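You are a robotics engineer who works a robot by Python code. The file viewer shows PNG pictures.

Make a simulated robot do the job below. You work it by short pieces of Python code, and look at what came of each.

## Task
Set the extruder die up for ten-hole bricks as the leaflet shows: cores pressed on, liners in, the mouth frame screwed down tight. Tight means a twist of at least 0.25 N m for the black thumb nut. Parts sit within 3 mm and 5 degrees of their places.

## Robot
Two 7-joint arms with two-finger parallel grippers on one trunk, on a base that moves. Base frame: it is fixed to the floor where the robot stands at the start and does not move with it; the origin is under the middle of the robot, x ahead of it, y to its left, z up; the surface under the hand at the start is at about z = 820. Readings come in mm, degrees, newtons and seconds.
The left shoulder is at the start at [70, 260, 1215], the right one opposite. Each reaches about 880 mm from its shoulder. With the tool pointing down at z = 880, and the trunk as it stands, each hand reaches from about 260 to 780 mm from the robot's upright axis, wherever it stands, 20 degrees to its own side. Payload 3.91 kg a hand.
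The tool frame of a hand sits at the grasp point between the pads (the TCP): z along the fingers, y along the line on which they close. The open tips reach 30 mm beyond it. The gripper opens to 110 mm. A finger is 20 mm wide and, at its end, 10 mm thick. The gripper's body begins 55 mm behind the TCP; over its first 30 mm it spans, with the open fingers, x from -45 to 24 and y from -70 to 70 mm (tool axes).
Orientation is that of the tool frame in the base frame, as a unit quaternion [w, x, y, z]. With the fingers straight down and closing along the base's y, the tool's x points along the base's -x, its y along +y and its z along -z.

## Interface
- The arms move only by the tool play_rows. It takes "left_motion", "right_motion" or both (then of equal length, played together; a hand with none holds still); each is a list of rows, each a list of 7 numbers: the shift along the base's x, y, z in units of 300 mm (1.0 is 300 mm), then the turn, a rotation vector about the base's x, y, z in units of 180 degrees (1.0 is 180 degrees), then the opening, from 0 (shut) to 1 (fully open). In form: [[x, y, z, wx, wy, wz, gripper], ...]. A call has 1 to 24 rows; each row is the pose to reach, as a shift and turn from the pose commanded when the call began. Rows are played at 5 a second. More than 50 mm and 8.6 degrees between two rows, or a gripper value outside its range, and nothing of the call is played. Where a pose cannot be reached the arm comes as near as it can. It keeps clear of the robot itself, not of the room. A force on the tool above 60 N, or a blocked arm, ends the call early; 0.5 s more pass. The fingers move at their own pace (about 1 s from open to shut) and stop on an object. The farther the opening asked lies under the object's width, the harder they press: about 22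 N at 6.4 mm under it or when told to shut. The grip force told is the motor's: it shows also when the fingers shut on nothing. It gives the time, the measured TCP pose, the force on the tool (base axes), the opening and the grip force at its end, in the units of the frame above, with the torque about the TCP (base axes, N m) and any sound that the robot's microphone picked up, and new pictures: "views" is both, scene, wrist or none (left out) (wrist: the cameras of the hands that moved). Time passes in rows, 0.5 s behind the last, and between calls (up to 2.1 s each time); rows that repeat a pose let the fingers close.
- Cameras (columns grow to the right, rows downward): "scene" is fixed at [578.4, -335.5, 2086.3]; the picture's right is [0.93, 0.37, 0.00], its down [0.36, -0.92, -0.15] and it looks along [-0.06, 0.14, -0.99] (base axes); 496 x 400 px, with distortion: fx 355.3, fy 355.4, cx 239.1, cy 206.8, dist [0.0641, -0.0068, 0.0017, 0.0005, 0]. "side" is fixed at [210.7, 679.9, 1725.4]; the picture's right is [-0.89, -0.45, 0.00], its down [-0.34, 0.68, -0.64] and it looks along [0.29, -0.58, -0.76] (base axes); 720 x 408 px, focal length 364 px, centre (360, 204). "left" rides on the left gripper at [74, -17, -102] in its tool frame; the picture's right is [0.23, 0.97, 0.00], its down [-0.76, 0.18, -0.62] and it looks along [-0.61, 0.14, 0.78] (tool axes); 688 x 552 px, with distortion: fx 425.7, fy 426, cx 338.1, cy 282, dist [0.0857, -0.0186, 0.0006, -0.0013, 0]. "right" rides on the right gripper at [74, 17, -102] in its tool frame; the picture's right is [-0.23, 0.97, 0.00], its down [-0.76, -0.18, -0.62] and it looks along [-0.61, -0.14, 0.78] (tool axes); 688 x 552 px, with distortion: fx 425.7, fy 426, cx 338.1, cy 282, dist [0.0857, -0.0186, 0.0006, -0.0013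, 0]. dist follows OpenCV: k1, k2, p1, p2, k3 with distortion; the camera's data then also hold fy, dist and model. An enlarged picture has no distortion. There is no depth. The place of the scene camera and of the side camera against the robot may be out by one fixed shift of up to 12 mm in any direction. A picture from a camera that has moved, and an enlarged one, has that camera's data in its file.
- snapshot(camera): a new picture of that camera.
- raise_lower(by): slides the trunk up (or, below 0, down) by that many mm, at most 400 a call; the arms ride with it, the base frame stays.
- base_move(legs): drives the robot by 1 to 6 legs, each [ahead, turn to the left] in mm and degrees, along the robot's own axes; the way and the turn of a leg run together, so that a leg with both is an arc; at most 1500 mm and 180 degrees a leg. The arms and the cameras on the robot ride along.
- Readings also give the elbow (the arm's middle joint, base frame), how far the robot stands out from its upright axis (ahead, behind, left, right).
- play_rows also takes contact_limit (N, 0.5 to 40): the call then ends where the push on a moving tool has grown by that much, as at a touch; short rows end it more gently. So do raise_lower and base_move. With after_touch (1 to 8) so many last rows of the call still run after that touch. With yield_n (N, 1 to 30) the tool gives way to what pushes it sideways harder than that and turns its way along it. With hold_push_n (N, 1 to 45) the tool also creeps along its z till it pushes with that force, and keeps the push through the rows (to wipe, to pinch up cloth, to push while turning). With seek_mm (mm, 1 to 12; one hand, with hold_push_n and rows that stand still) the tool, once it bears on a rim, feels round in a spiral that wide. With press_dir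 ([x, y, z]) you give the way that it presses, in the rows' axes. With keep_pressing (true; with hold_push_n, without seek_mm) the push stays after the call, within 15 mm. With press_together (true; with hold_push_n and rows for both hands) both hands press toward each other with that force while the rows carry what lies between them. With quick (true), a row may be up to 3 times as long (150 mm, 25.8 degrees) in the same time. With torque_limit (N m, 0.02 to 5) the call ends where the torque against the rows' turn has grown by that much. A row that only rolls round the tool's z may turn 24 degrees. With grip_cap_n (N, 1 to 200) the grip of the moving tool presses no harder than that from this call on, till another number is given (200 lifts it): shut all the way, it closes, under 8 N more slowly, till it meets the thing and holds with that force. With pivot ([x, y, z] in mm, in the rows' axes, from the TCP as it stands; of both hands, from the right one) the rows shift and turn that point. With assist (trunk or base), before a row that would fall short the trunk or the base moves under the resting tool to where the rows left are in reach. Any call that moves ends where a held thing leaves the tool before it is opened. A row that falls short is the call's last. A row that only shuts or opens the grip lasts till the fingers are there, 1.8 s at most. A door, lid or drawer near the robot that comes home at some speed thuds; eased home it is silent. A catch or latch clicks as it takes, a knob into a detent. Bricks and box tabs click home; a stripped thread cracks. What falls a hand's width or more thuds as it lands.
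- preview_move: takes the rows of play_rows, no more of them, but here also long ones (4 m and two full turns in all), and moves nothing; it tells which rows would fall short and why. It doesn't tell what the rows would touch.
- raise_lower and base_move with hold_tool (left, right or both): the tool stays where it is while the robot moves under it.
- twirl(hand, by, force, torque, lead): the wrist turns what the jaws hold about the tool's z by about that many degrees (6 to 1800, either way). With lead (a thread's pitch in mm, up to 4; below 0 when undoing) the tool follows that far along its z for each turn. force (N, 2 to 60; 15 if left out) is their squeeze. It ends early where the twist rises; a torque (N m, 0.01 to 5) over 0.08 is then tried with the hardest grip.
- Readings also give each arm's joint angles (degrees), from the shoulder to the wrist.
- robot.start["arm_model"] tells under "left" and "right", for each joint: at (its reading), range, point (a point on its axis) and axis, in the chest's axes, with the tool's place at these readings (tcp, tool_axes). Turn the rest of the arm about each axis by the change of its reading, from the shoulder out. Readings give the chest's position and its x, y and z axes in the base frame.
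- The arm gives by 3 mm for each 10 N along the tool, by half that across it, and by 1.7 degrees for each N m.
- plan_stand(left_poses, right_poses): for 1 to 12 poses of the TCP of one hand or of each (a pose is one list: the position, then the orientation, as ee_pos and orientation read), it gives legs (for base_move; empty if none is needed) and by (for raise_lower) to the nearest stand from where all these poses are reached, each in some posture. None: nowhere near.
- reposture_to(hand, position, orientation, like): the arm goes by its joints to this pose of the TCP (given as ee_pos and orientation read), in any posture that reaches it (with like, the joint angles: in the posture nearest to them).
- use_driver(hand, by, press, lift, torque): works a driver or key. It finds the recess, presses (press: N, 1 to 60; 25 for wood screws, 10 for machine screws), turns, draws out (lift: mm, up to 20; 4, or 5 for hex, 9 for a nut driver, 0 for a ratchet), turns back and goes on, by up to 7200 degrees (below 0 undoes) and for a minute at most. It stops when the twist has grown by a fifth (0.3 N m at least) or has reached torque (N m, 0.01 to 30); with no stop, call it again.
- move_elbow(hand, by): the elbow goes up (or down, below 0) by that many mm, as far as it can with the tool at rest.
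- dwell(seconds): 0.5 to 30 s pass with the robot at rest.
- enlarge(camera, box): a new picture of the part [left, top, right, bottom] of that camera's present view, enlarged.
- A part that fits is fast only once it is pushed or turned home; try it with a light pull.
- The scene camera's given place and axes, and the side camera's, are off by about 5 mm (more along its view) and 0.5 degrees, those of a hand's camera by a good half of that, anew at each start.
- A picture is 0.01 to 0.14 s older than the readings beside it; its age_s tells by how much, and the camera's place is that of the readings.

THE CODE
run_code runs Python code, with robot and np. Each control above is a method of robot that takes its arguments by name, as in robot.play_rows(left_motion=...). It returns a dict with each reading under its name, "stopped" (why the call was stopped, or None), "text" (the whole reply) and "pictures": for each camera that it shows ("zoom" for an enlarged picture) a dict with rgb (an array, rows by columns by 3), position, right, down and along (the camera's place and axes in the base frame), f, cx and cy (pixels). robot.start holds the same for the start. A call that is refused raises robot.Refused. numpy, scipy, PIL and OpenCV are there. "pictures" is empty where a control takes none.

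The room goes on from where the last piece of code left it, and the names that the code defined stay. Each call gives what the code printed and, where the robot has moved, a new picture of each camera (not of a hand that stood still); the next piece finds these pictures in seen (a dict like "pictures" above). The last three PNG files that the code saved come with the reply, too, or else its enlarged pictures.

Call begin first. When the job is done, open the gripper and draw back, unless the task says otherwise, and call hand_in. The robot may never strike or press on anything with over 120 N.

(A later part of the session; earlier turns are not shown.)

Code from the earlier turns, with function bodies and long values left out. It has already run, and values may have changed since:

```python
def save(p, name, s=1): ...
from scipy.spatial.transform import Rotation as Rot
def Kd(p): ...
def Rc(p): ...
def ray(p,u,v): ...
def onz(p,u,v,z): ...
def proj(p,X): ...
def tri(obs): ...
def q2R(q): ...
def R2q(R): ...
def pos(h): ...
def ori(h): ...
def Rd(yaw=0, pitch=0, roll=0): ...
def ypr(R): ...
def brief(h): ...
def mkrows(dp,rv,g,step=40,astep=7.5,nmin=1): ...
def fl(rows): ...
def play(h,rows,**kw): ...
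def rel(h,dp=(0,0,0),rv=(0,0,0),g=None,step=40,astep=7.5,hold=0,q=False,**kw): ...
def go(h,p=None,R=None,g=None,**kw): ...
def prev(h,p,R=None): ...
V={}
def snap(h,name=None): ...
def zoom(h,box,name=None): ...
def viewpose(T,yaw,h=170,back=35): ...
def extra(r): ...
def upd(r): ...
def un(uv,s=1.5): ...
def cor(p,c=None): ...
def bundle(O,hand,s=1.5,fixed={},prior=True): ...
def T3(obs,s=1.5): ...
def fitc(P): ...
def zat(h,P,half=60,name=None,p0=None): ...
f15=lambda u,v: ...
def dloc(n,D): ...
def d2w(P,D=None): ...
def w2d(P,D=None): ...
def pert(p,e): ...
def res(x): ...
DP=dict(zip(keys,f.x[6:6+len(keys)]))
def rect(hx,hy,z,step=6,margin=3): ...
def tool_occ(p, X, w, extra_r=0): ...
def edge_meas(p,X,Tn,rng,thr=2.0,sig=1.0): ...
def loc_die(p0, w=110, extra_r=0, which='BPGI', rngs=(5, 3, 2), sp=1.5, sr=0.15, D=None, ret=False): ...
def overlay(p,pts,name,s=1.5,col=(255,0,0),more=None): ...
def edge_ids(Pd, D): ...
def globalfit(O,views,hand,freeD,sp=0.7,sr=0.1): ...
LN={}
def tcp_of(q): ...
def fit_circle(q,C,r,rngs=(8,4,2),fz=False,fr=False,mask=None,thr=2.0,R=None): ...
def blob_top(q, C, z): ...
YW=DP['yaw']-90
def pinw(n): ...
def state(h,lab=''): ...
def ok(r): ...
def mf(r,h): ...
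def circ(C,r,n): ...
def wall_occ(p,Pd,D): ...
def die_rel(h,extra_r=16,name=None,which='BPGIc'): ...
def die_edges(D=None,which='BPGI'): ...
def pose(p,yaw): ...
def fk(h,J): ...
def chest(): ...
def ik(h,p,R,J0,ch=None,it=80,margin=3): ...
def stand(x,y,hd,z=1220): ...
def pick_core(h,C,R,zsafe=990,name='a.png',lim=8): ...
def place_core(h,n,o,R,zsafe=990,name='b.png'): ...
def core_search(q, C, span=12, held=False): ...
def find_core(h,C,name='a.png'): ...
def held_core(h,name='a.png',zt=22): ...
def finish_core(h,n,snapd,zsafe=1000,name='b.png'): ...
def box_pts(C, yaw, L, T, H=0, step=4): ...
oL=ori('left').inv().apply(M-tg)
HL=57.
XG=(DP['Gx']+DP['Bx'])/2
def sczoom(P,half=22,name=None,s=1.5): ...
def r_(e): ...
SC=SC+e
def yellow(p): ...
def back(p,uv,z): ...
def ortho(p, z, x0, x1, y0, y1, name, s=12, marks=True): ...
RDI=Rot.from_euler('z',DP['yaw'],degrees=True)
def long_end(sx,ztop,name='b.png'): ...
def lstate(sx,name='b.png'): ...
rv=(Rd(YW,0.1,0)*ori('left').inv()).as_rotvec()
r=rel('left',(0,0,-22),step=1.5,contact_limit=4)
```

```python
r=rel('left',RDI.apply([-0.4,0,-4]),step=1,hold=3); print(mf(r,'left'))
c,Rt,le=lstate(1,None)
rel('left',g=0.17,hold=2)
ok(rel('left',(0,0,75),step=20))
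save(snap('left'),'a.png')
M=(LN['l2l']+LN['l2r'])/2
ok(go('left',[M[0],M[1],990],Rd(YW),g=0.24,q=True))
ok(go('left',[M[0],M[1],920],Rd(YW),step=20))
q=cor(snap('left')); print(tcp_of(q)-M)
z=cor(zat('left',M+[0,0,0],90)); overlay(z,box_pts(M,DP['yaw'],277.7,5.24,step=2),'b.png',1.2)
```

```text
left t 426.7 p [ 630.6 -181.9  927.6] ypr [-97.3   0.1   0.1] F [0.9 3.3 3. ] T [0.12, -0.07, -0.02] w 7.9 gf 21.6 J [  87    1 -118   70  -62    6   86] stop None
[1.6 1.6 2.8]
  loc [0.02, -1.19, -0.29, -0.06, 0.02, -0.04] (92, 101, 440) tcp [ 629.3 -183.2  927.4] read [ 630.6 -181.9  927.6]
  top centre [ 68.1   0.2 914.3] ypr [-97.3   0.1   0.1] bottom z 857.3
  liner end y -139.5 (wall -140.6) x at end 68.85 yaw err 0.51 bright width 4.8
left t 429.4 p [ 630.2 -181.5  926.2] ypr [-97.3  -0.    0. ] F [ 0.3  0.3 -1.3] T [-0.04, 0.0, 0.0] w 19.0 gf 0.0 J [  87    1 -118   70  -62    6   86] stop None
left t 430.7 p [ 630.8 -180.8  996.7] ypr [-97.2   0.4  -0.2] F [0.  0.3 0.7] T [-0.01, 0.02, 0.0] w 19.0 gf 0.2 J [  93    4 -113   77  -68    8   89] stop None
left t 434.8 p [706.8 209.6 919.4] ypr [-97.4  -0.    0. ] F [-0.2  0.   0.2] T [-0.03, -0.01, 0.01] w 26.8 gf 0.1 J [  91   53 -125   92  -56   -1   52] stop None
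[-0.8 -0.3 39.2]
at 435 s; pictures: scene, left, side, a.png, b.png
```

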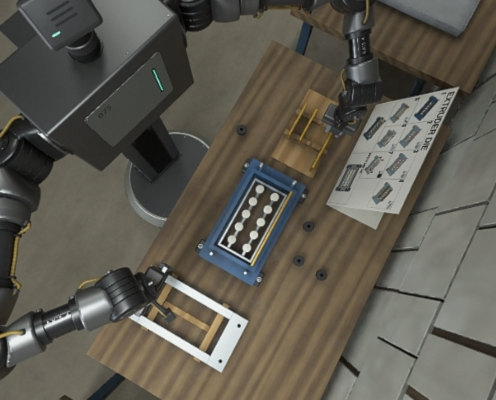

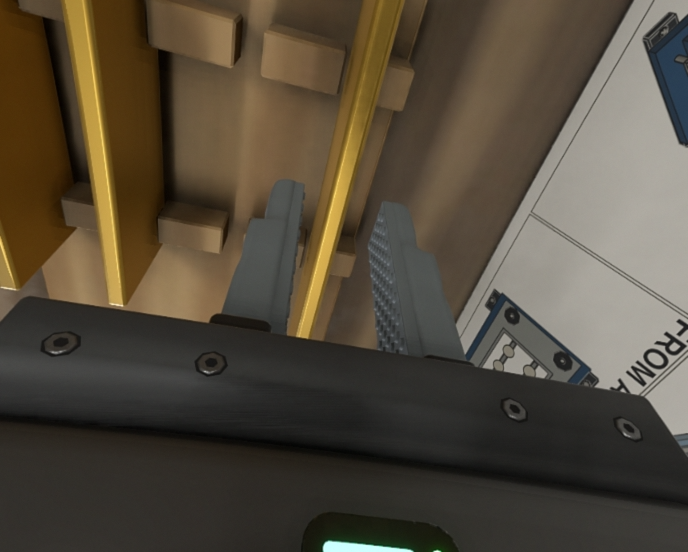

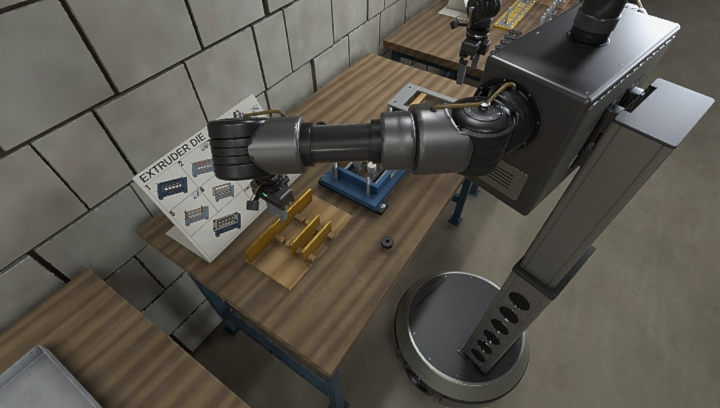

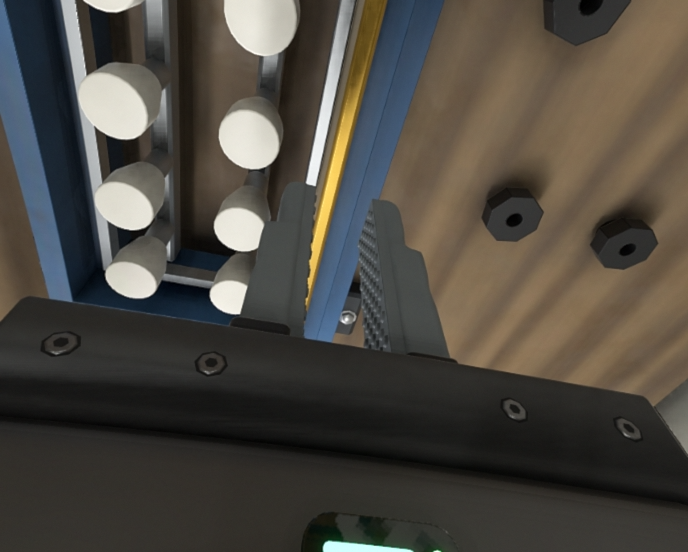

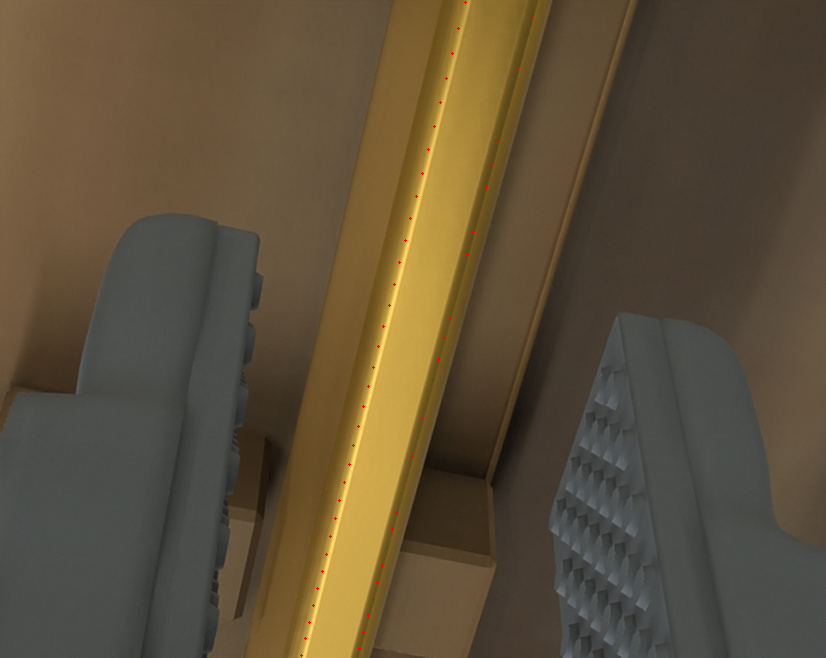

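```python
ok(rel('left',(0.3,0.2,-25.5),step=10,contact_limit=6,q=True))
rel('left',g=0.0,hold=3)
q=cor(snap('left')); tg=(tcp_of(q)+pos('left'))/2; oL=ori('left').inv().apply(M-tg); print('liner top centre in tool',oL); YP0=ypr(ori('left'))
r=rel('left',(0,0,8),step=3,hold=3); print(mf(r,'left'))
r=rel('left',(0,0,40),step=10,hold=3); print(mf(r,'left'))
ok(rel('left',(0,0,1030-pos('left')[2]),step=12,q=True))
Tt=d2w([-XG+2,0,1030]); RL=Rd(YW,YP0[1],0)
ok(go('left',Tt,RL,step=16,q=True))
ok(go('left',[Tt[0],Tt[1],981],RL,step=10,hold=2))
HL=55.5
c,Rt,le=lstate(-1)
```

```text
left t 437.5 p [707.  209.9 894.9] ypr [-97.4  -0.    0. ] F [ 0.1  0.5 -0.3] T [-0.04, 0.03, 0.05] w 7.8 gf 22.2 J [  87   52 -124   89  -53   -1   52] stop None
liner top centre in tool [-0.2  0.5 14.8]
left t 438.8 p [707.  209.9 899.6] ypr [-97.4   0.1  -0.1] F [ -0.3  -0.1 -10.4] T [-0.04, 0.05, 0.03] w 7.8 gf 21.9 J [  88   52 -124   90  -54   -1   52] stop None
[ -0.5   0.4 -10.1]
left t 441.0 p [706.6 209.6 943.7] ypr [-97.4  -0.    0. ] F [  0.2   0.2 -10.9] T [-0.02, -0.01, 0.03] w 7.8 gf 21.9 J [  93   54 -123   94  -60    0   53] stop None
[ -0.2  -0.1 -10.1]
left t 451.1 p [ 496.2 -166.7  981.6] ypr [-97.3  -0.2  -0.1] F [  0.   -0.1 -10. ] T [-0.02, -0.03, 0.0] w 7.8 gf 22.2 J [  92    1 -113  103  -68   -3  115] stop None
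  loc [-0.52, 0.18, -0.71, -0.02, -0.27, 0.02] (171, 212, 510) tcp [ 495.5 -168.6  980.1] read [ 496.2 -166.7  981.6]
  top centre [-66.2  -2.4 965.3] ypr [-97.3  -0.3   0.2] bottom z 909.8
  liner end y -140.83 (wall -140.6) x at end -66.69 yaw err 0.17 bright width 4.6
at 451 s; pictures: scene, left, side, b.png
```

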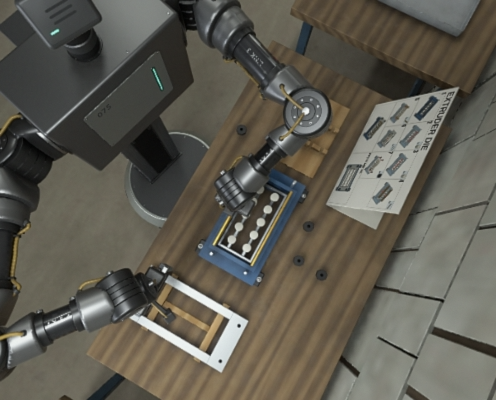

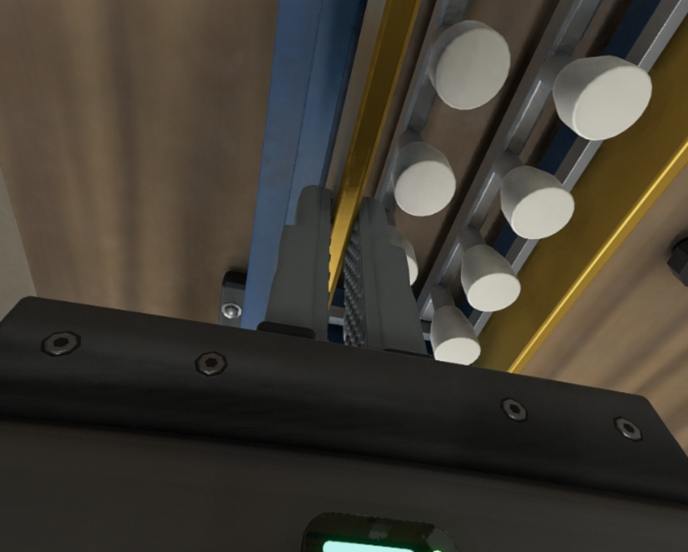

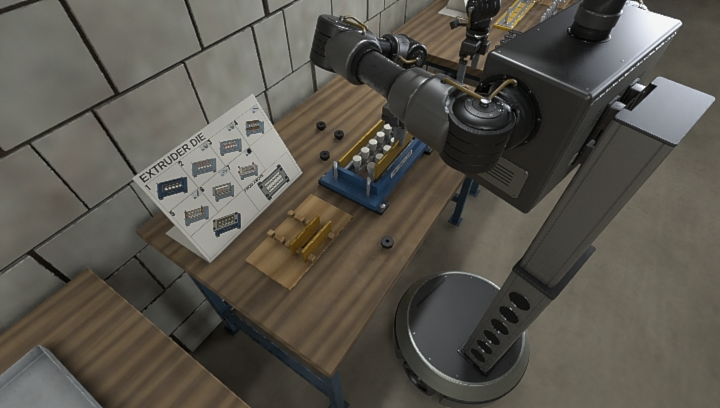

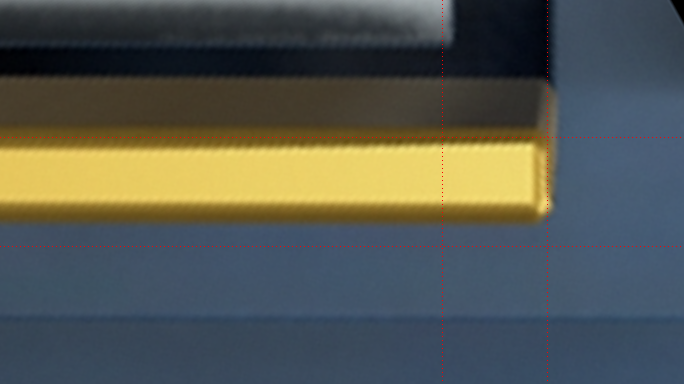

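```python
rv=(RL*ori('left').inv()).as_rotvec()*0.7
ok(rel('left',RDI.apply([0.2,1.2,-10]),rv,step=3,hold=2))
c,Rt,le=lstate(-1)
```

```text
left t 453.2 p [ 496.6 -165.6  970.8] ypr [-97.3  -0.2  -0.1] F [-1.3 -0.9 -9.7] T [-0.03, 0.01, -0.01] w 7.8 gf 21.9 J [  91    1 -113  102  -67   -4  115] stop None
  loc [-1.15, -0.06, -1.33, -0.02, -0.15, 0.06] (184, 201, 496) tcp [ 495.2 -166.2  970.3] read [ 496.6 -165.6  970.8]
  top centre [-66.9  -0.1 955.5] ypr [-97.2  -0.2   0.1] bottom z 900.0
  liner end y -138.67 (wall -140.6) x at end -66.93 yaw err 0.18 bright width 4.6
at 453 s; pictures: scene, left, side, b.png
```

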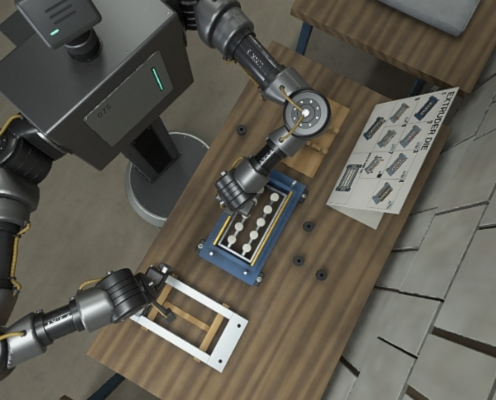

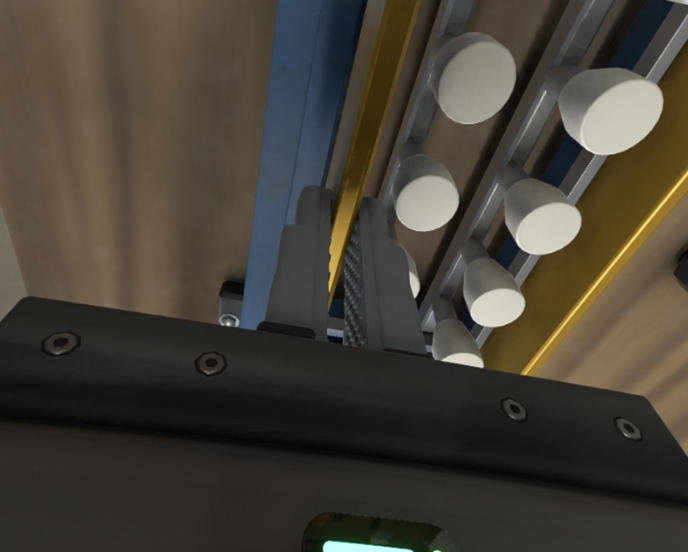

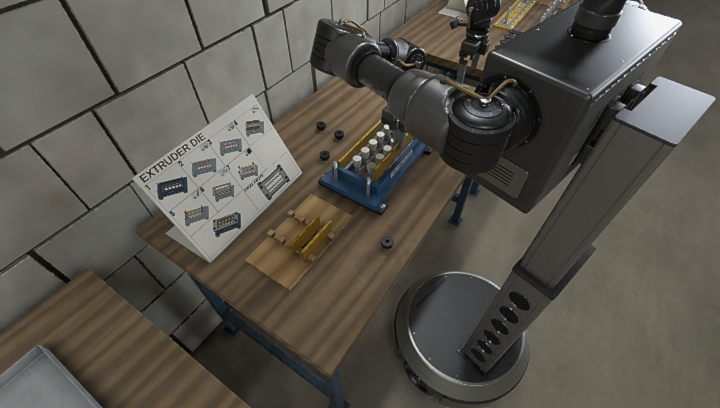

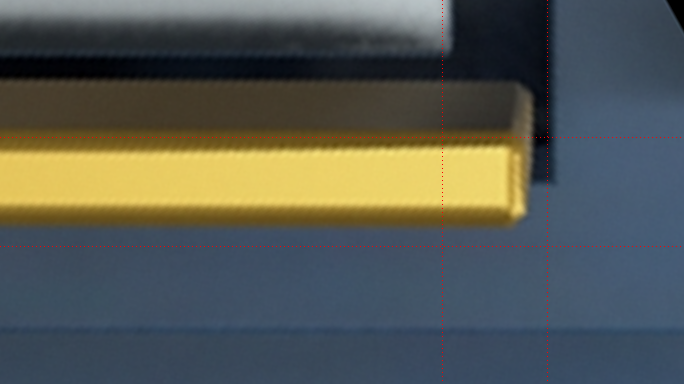

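```python
ok(rel('left',RDI.apply([0.3,-0.8,-3]),step=1.5,hold=2,q=True))
c,Rt,le=lstate(-1,'a.png')
if -140.2<le[0]<-138.9:
    r=rel('left',RDI.apply([0,0,-16]),step=1.5,contact_limit=2.5)
    c,Rt,le=lstate(-1)
```

```text
loc [-1.25, -0.97, 0.0, 0.01, -0.3, -0.01] (185, 207, 497) tcp [ 495.9 -167.3  967.8] read [ 497.4 -166.1  968.7]
  top centre [-66.   -1.1 953. ] ypr [-97.3  -0.3   0.2] bottom z 897.5
  liner end y -139.67 (wall -140.6) x at end -66.24 yaw err 0.18 bright width 4.6
left t 456.8 p [ 497.1 -167.   952.3] ypr [-97.3  -0.2  -0.1] F [-0.7  2.  -9.2] T [0.02, -0.02, 0.01] w 7.8 gf 21.8 J [  88    0 -114  100  -66   -5  113] stop None
  loc [-0.88, -1.62, -0.16, 0.32, -0.13, 0.05] (144, 162, 473) tcp [ 495.8 -168.   951.9] read [ 497.1 -167.   952.3]
  top centre [-66.1  -1.7 937.1] ypr [-97.2  -0.6  -0. ] bottom z 881.6
  liner end y -140.33 (wall -140.6) x at end -65.89 yaw err 0.2 bright width 4.6
at 457 s; pictures: scene, left, side, a.png, b.png
```

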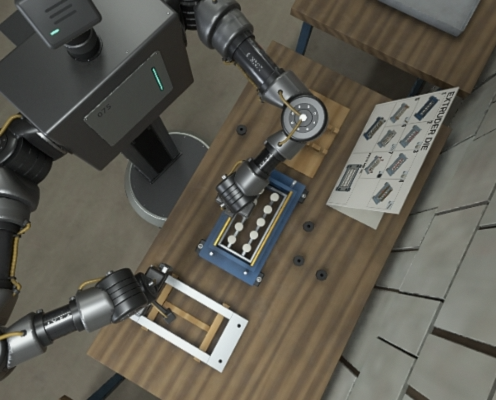

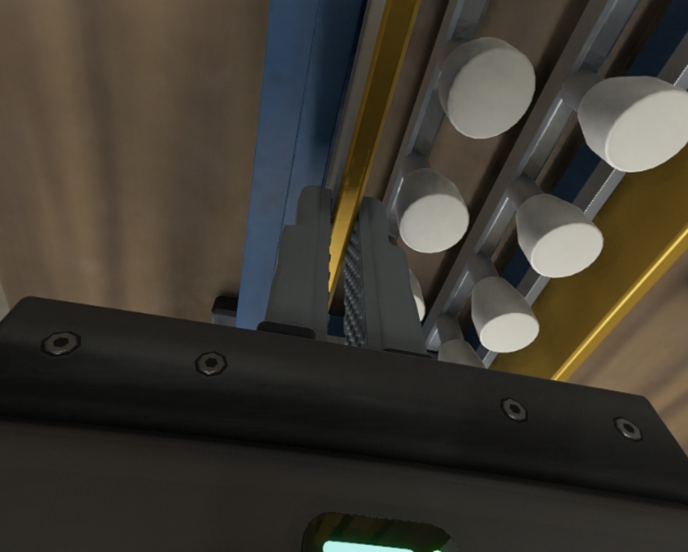

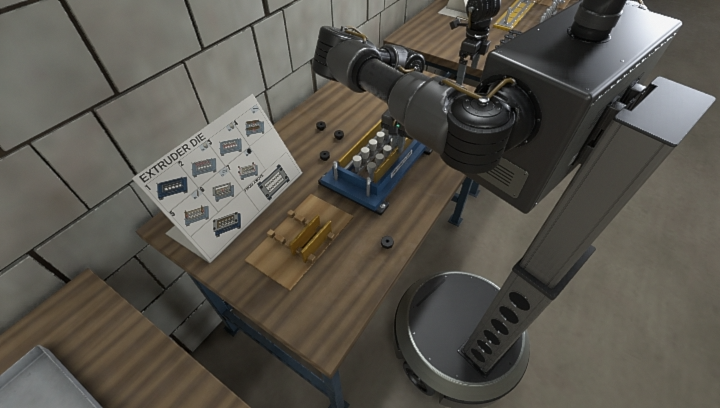

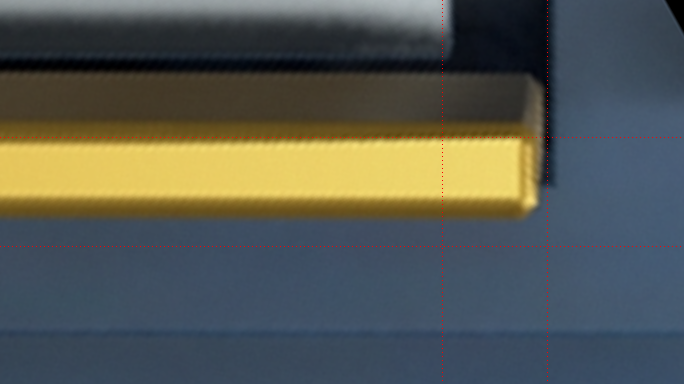

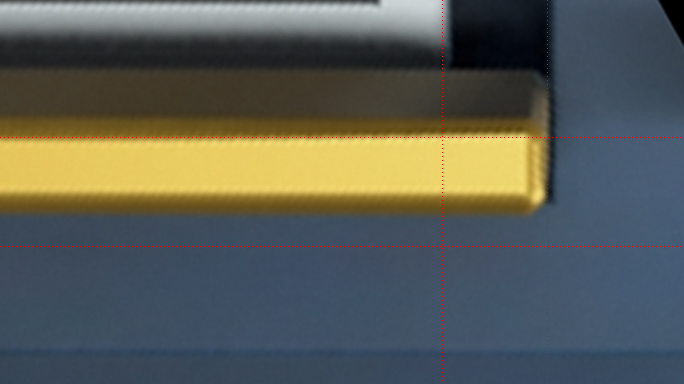

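```python
r=rel('left',RDI.apply([-2.8,0.7,-4]),step=1.5,hold=3); print(mf(r,'left'))
c,Rt,le=lstate(-1,None)
r=rel('left',(0,0,-21),step=1.5,contact_limit=4)
c,Rt,le=lstate(-1)
```

```text
left t 458.2 p [ 495.5 -165.6  947.3] ypr [-97.3  -0.2  -0.1] F [  0.9  -0.8 -10.4] T [-0.01, -0.06, -0.01] w 7.8 gf 21.8 J [  88    0 -115  100  -66   -6  113] stop None
[  0.3  -0.5 -10.2]
  loc [-1.04, -2.27, -0.59, 0.22, 0.1, 0.01] (161, 168, 458) tcp [ 493.4 -167.1  948.2] read [ 495.5 -165.6  947.3]
  top centre [-68.6  -1.2 933.5] ypr [-97.3  -0.4  -0.2] bottom z 878.0
  liner end y -139.83 (wall -140.6) x at end -68.15 yaw err 0.24 bright width 4.6
   ! stopped in row 12 (left hand): the force on the tool changed by as much as was asked; the commanded pose now lies on the row's line, as far along as the tool got
left t 461.1 p [ 494.8 -165.1  933.5] ypr [-97.4  -0.2   0.2] F [  1.8  -0.4 -11.8] T [0.04, -0.08, 0.07] w 7.9 gf 21.4 J [  86    0 -116   99  -65   -8  112] stop stopped in row 12 (left hand): the force on the tool changed by as much as was asked; the commanded pose now lies on the row's line, as far along as the tool got
  loc [-0.81, -2.29, 0.32, 0.4, -0.03, 0.12] (121, 141, 443) tcp [ 493.6 -166.6  932.5] read [ 494.8 -165.1  933.5]
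  top centre [-68.4  -0.6 917.7] ypr [-97.3  -0.6   0.1] bottom z 862.2
  liner end y -139.33 (wall -140.6) x at end -68.32 yaw err 0.24 bright width 4.5
at 461 s; pictures: scene, left, side, b.png
```

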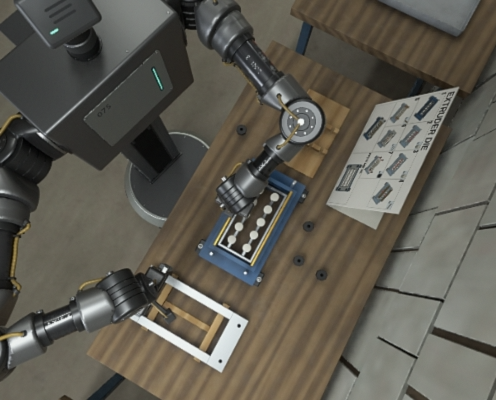

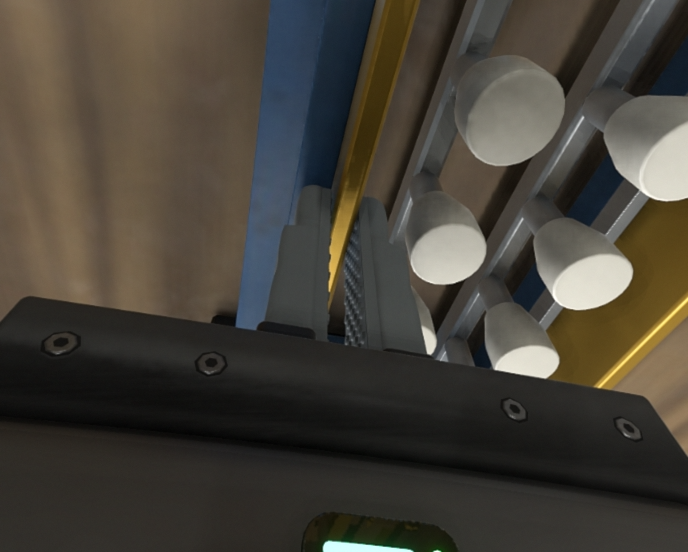

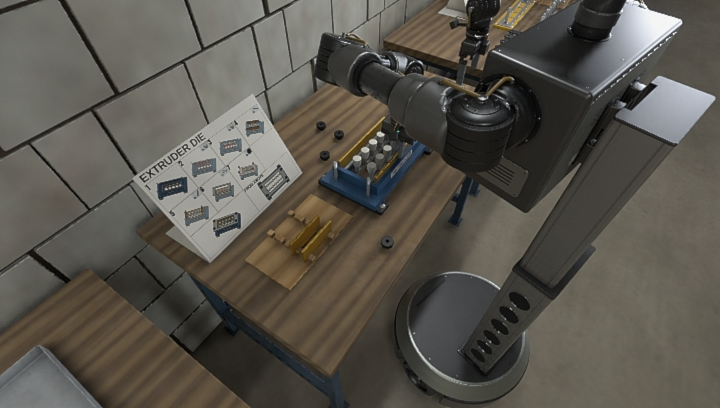

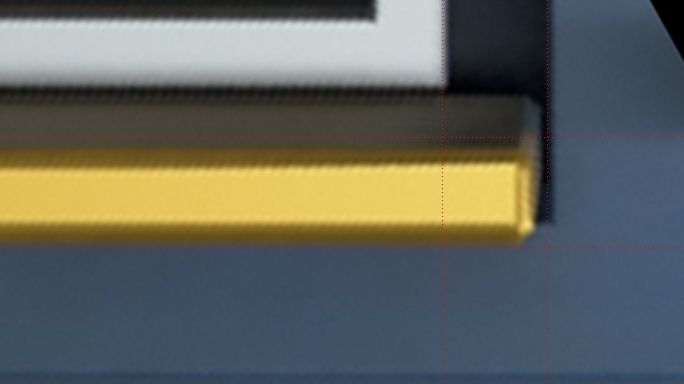

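```python
r=rel('left',RDI.apply([0.5,0,-7]),step=1,hold=3); print(mf(r,'left'))
c,Rt,le=lstate(-1,None)
if mf(r,'left')[2]<-1:
    r=rel('left',(0,0,-2.5),step=1,hold=3); print(mf(r,'left')); c,Rt,le=lstate(-1,None)
```

```text
left t 463.3 p [ 495.3 -166.2  928.4] ypr [-97.4  -0.2   0.2] F [ 0.4 -2.3 -2. ] T [0.03, -0.02, 0.01] w 7.7 gf 22.1 J [  86    0 -116   98  -65   -8  111] stop None
[ 0.6 -1.3 -2.9]
  loc [-0.55, -1.75, -0.07, 0.28, -0.06, 0.14] (109, 127, 431) tcp [ 494.3 -167.5  928.8] read [ 495.3 -166.2  928.4]
  top centre [-67.6  -1.5 914. ] ypr [-97.2  -0.5   0.2] bottom z 858.5
  liner end y -140.08 (wall -140.6) x at end -68.2 yaw err 0.09 bright width 4.6
left t 464.6 p [ 495.3 -166.2  928.4] ypr [-97.4  -0.2   0.2] F [ 1.5 -2.4  3.1] T [0.01, -0.04, 0.03] w 7.7 gf 22.1 J [  86    0 -116   98  -65   -8  111] stop None
[ 1.  -1.9  2.9]
  loc [-0.64, -1.78, 0.07, 0.3, -0.06, 0.16] (109, 127, 431) tcp [ 494.1 -167.5  928.8] read [ 495.3 -166.2  928.4]
  top centre [-67.8  -1.5 914. ] ypr [-97.2  -0.5   0.2] bottom z 858.5
  liner end y -140.08 (wall -140.6) x at end -68.25 yaw err 0.09 bright width 4.5
at 465 s; pictures: scene, left, side, 657_zoom.png, 660_zoom.png
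```

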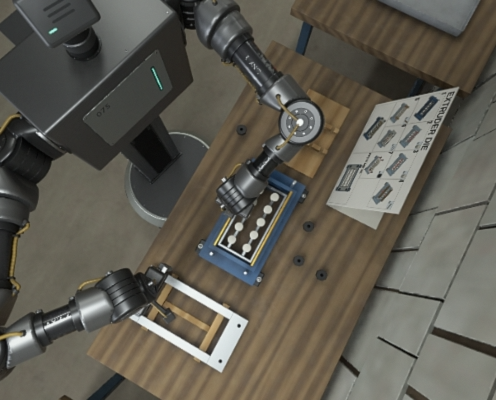

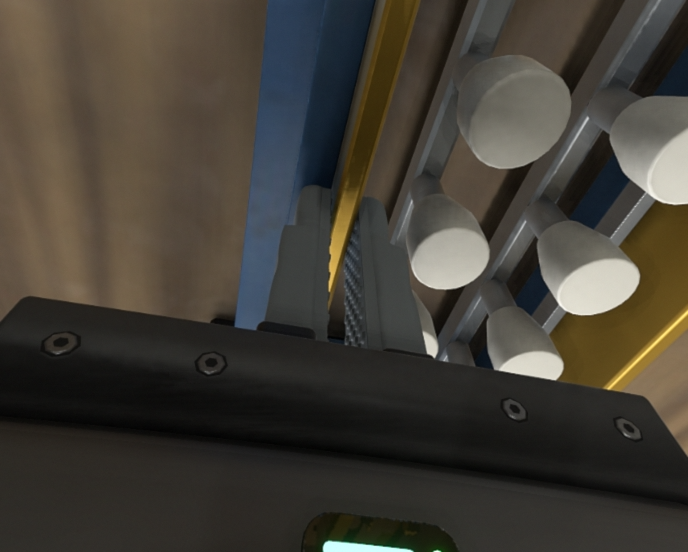

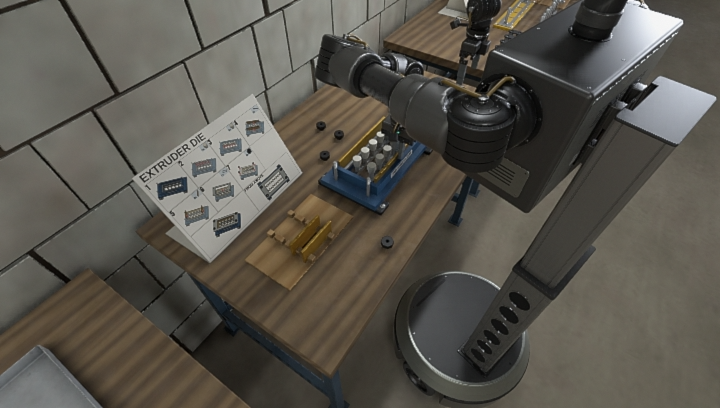

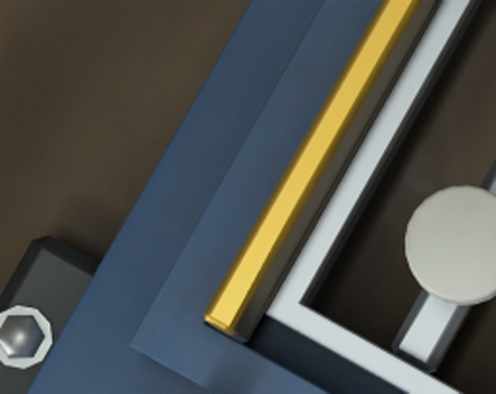

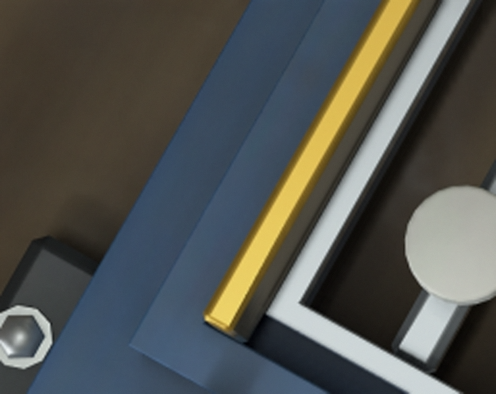

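```python
rel('left',(0,0,0.8),q=True); rel('left',g=0.17,hold=2,q=True)
ok(rel('left',(0,0,75),step=20,q=True))
ok(go('left',[600,235,1010],Rd(YW),g=1.0)); snap('left','s1')
ok(go('left',[600,200,1010],Rd(YW-180))); snap('left','s2')
save(zoom('left',[170,0,510,273],'zs2'),'b.png',1.5)
save(V['s1'],'a.png',2)
```

```text
left t 471.0 p [ 600.9  235.4 1010.2] ypr [-97.9   0.2   0.1] F [ 0.1 -0.5 -0.2] T [0.01, 0.02, 0.04] w 110.0 gf 0.0 J [ 101   68 -121  123  -70   -7   66] stop None
left t 476.2 p [ 597.2  198.  1008.5] ypr [82.5  0.1  0.1] F [-0.3 -0.7 -0.5] T [0.01, 0.01, -0.01] w 110.0 gf 0.1 J [ 102   61 -124  124  -67   -8 -107] stop None
at 476 s; pictures: scene, left, side, b.png, a.png
```

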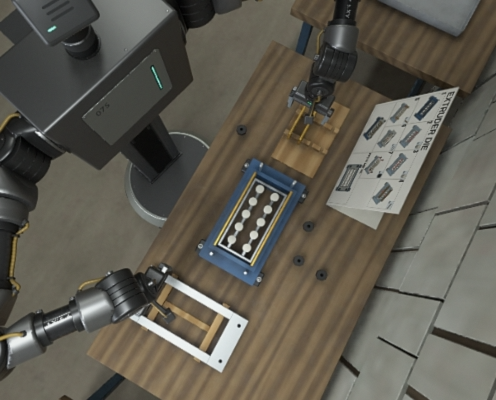

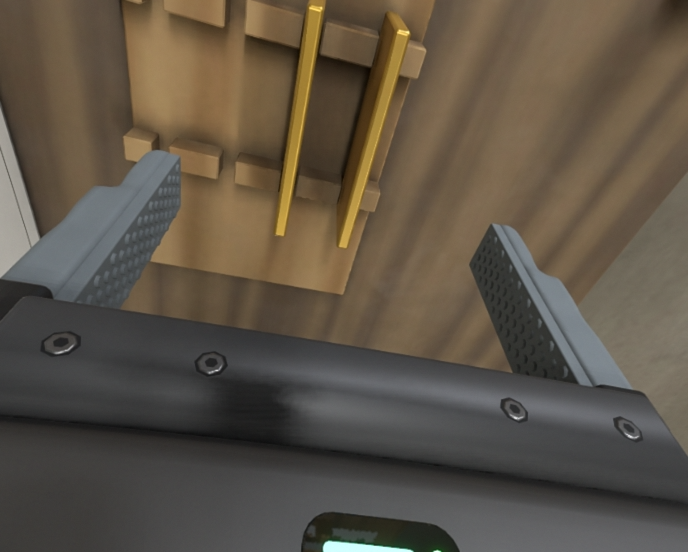

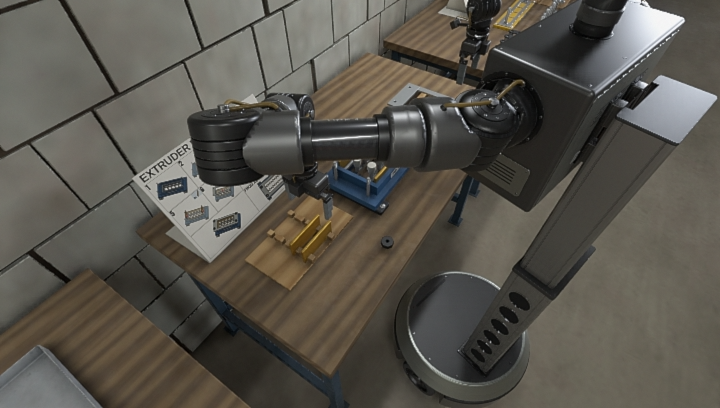

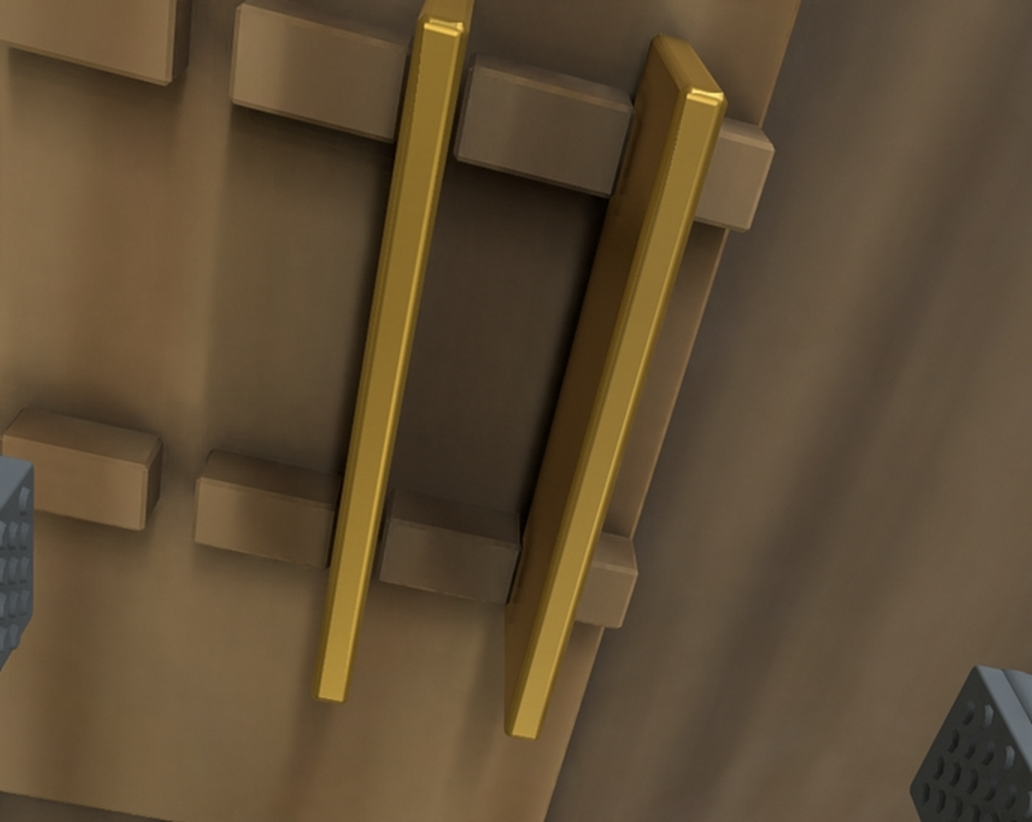

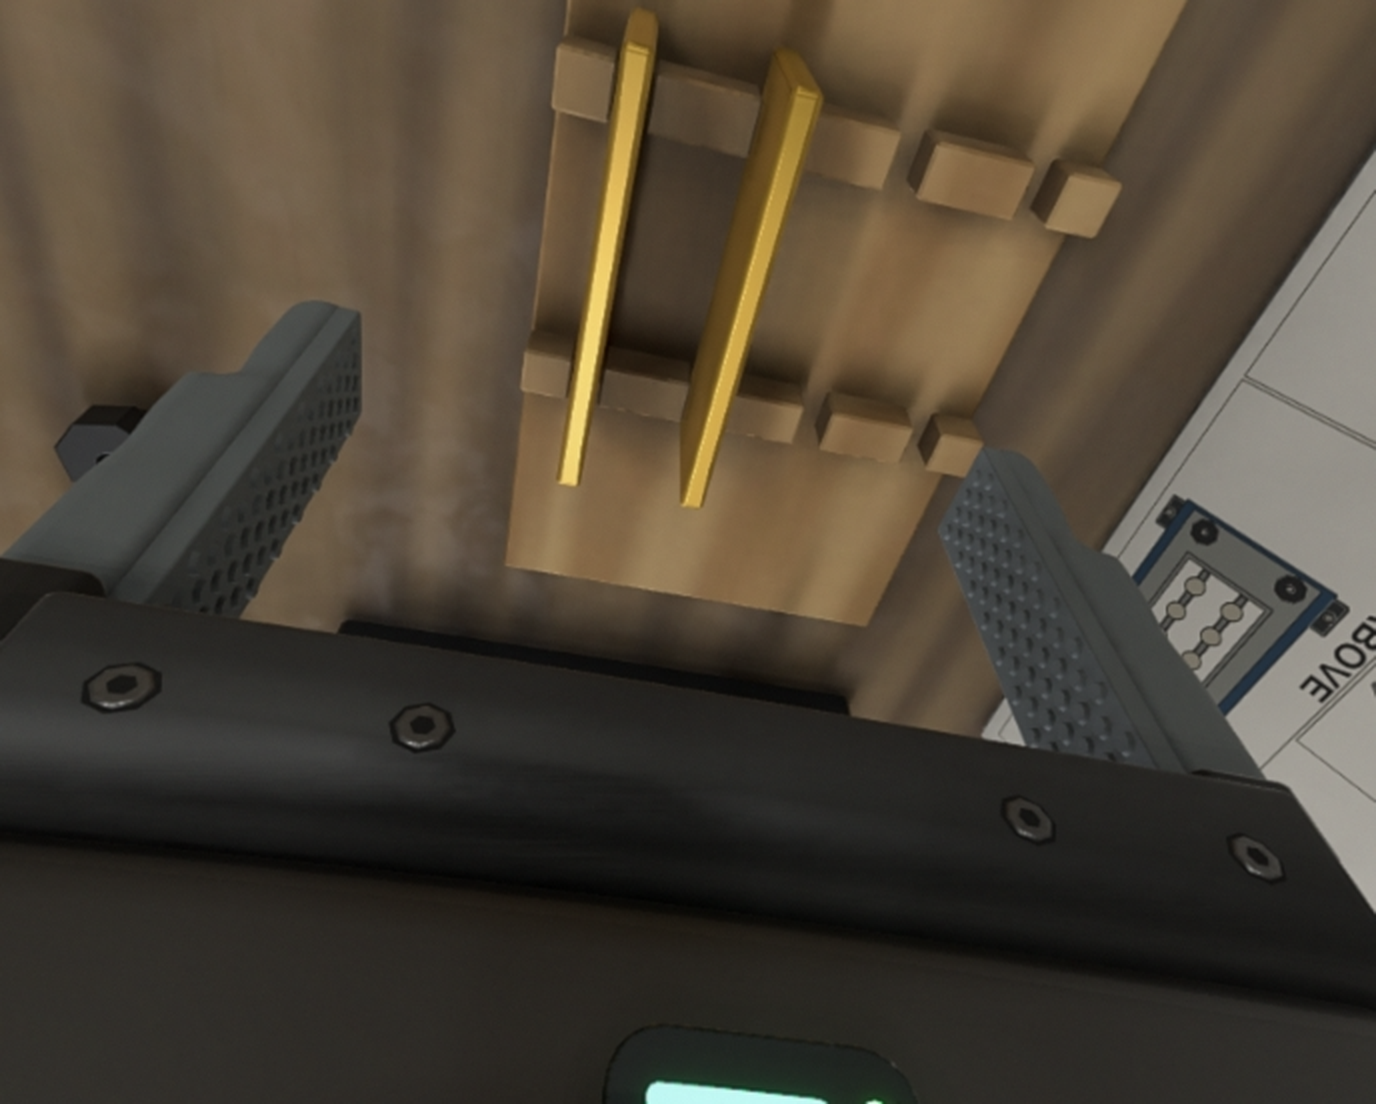

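```python
for n,a,b in [('s1l',(636,52),(522,734)),('s1r',(568,483),(704,106)),('s2l',(806,97),(329,697)),('s2r',(692,504),(442,36))]:
    X,e=tri([(cor(V['s1']),*un(a,2)),(cor(V['zs2']),*un(b))]); LN[n]=X; print(n,X,np.round(e,1))
for a in ('s1','s2'):
    d=LN[a+'l']-LN[a+'r']; print(a,np.linalg.norm(d),np.degrees(np.arctan2(-d[0],d[1])),(LN[a+'l']+LN[a+'r'])/2)
z=pert(sczoom(d2w([0,-130,900]),30),SC); ortho(z,914,-85,85,-160,-100,'a.png',s=6)
z=pert(sczoom(d2w([0,130,900]),30),SC); ortho(z,914,-85,85,100,160,'b.png',s=6)
for y in (-300+0,):
    prev('left',[600,200,1030]); prev('left',d2w([0,-136,930]),Rd(YW-90))
J,e,m=ik('left',d2w([0,-136,929]),Rd(YW-90),[90,-20,-120,60,-60,15,0]); print(J,e,m)
J,e,m=ik('left',d2w([0,-136,1010]),Rd(YW-90),[90,-20,-120,60,-60,15,0]); print(J,e,m)
```

```text
s1l [586.9 277.  880.9] [0.9 0.9]
s1r [571.1 154.8 882.5] [1.1 1.1]
s2l [628.6 271.5 881.1] [1. 1.]
s2r [612.8 149.5 881.6] [1.2 1.2]
s1 123.2688383993401 -7.353171082878836 [579.  215.9 881.7]
s2 123.03514375749779 -7.39469741623294 [620.7 210.5 881.3]
every row is in reach
every row is in reach
[  83.4  -22.5 -122.3   48.7  -62.9   14.3    0.6] 0.010967331838296972 0.5365139800637273
[  95.7  -20.2 -121.3   61.   -62.5   20.2    8.9] 0.00837571369747467 2.827696415008571
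at 476 s; pictures: scene, side, a.png, b.png
```

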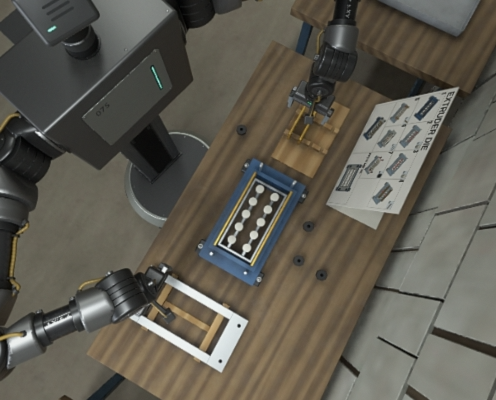

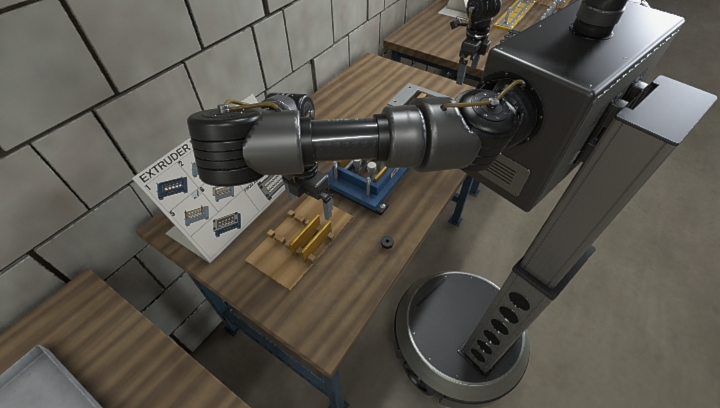

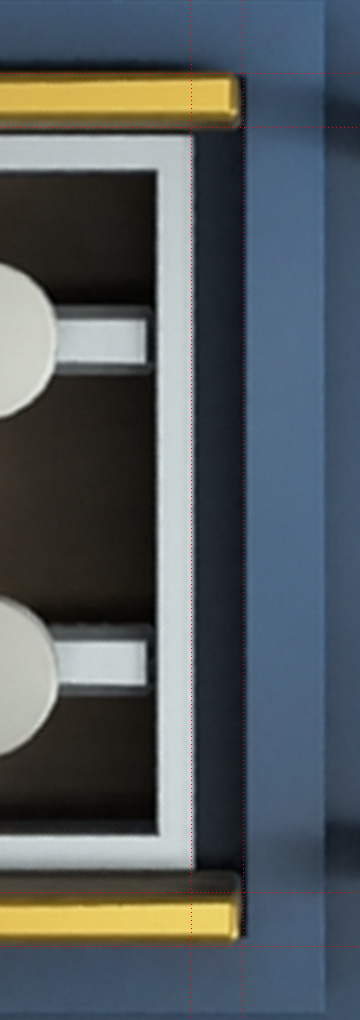

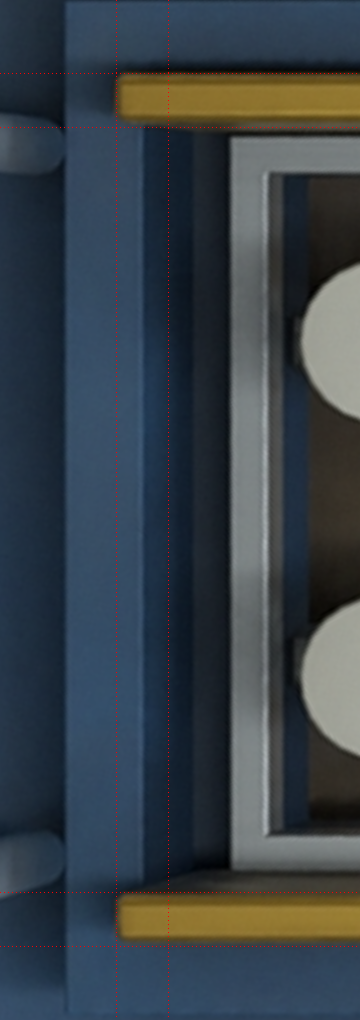

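```python
def pick_liner(a,L):
    M=(LN[a+'l']+LN[a+'r'])/2; M[2]=880.5
    ok(go('left',[M[0],M[1],980],Rd(YW),g=0.24,q=True))
    ok(go('left',[M[0],M[1],920],Rd(YW),step=20,q=True))
    q=cor(snap('left')); t=(tcp_of(q)+pos('left'))/2; print(t-M)
    overlay(q,box_pts(M,DP['yaw'],L,5.24),'a.png')
    ok(rel('left',((M-t)[0]*.8,(M-t)[1]*.8,894.5-t[2]),step=10,contact_limit=6,q=True))
    rel('left',g=0.0,hold=3)
    q=cor(snap('left')); tg=(tcp_of(q)+pos('left'))/2; oL=ori('left').inv().apply(M-tg); print('liner top centre in tool',oL); YP0=ypr(ori('left'))
    r=rel('left',(0,0,8),step=3,hold=3,q=True); print(mf(r,'left'))
    r=rel('left',(0,0,40),step=10,hold=3); print(mf(r,'left'))
    return oL,YP0
ok(go('left',[590,210,1010],Rd(YW-90),q=True))
oL,YP0=pick_liner('s1',124)
```

```text
[ 2.7 -0.8 38.9]
left t 486.1 p [579.  215.3 894.8] ypr [-97.5  -0.3   0.3] F [ 0.7  0.8 -0.5] T [-0.04, -0.03, 0.09] w 8.0 gf 22.4 J [  76   62 -115  114  -58  -21   62] stop None
liner top centre in tool [ 0.1  0.1 14.5]
[ 0.1  0.1 -4.5]
left t 488.9 p [578.7 217.5 942.8] ypr [-97.6  -0.3   0.1] F [ 0.8 -0.8 -5.3] T [0.0, 0.02, 0.07] w 8.0 gf 21.9 J [  83   65 -114  121  -65  -18   67] stop None
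[ 0.1  0.2 -4.8]
at 489 s; pictures: scene, left, side, a.png
```

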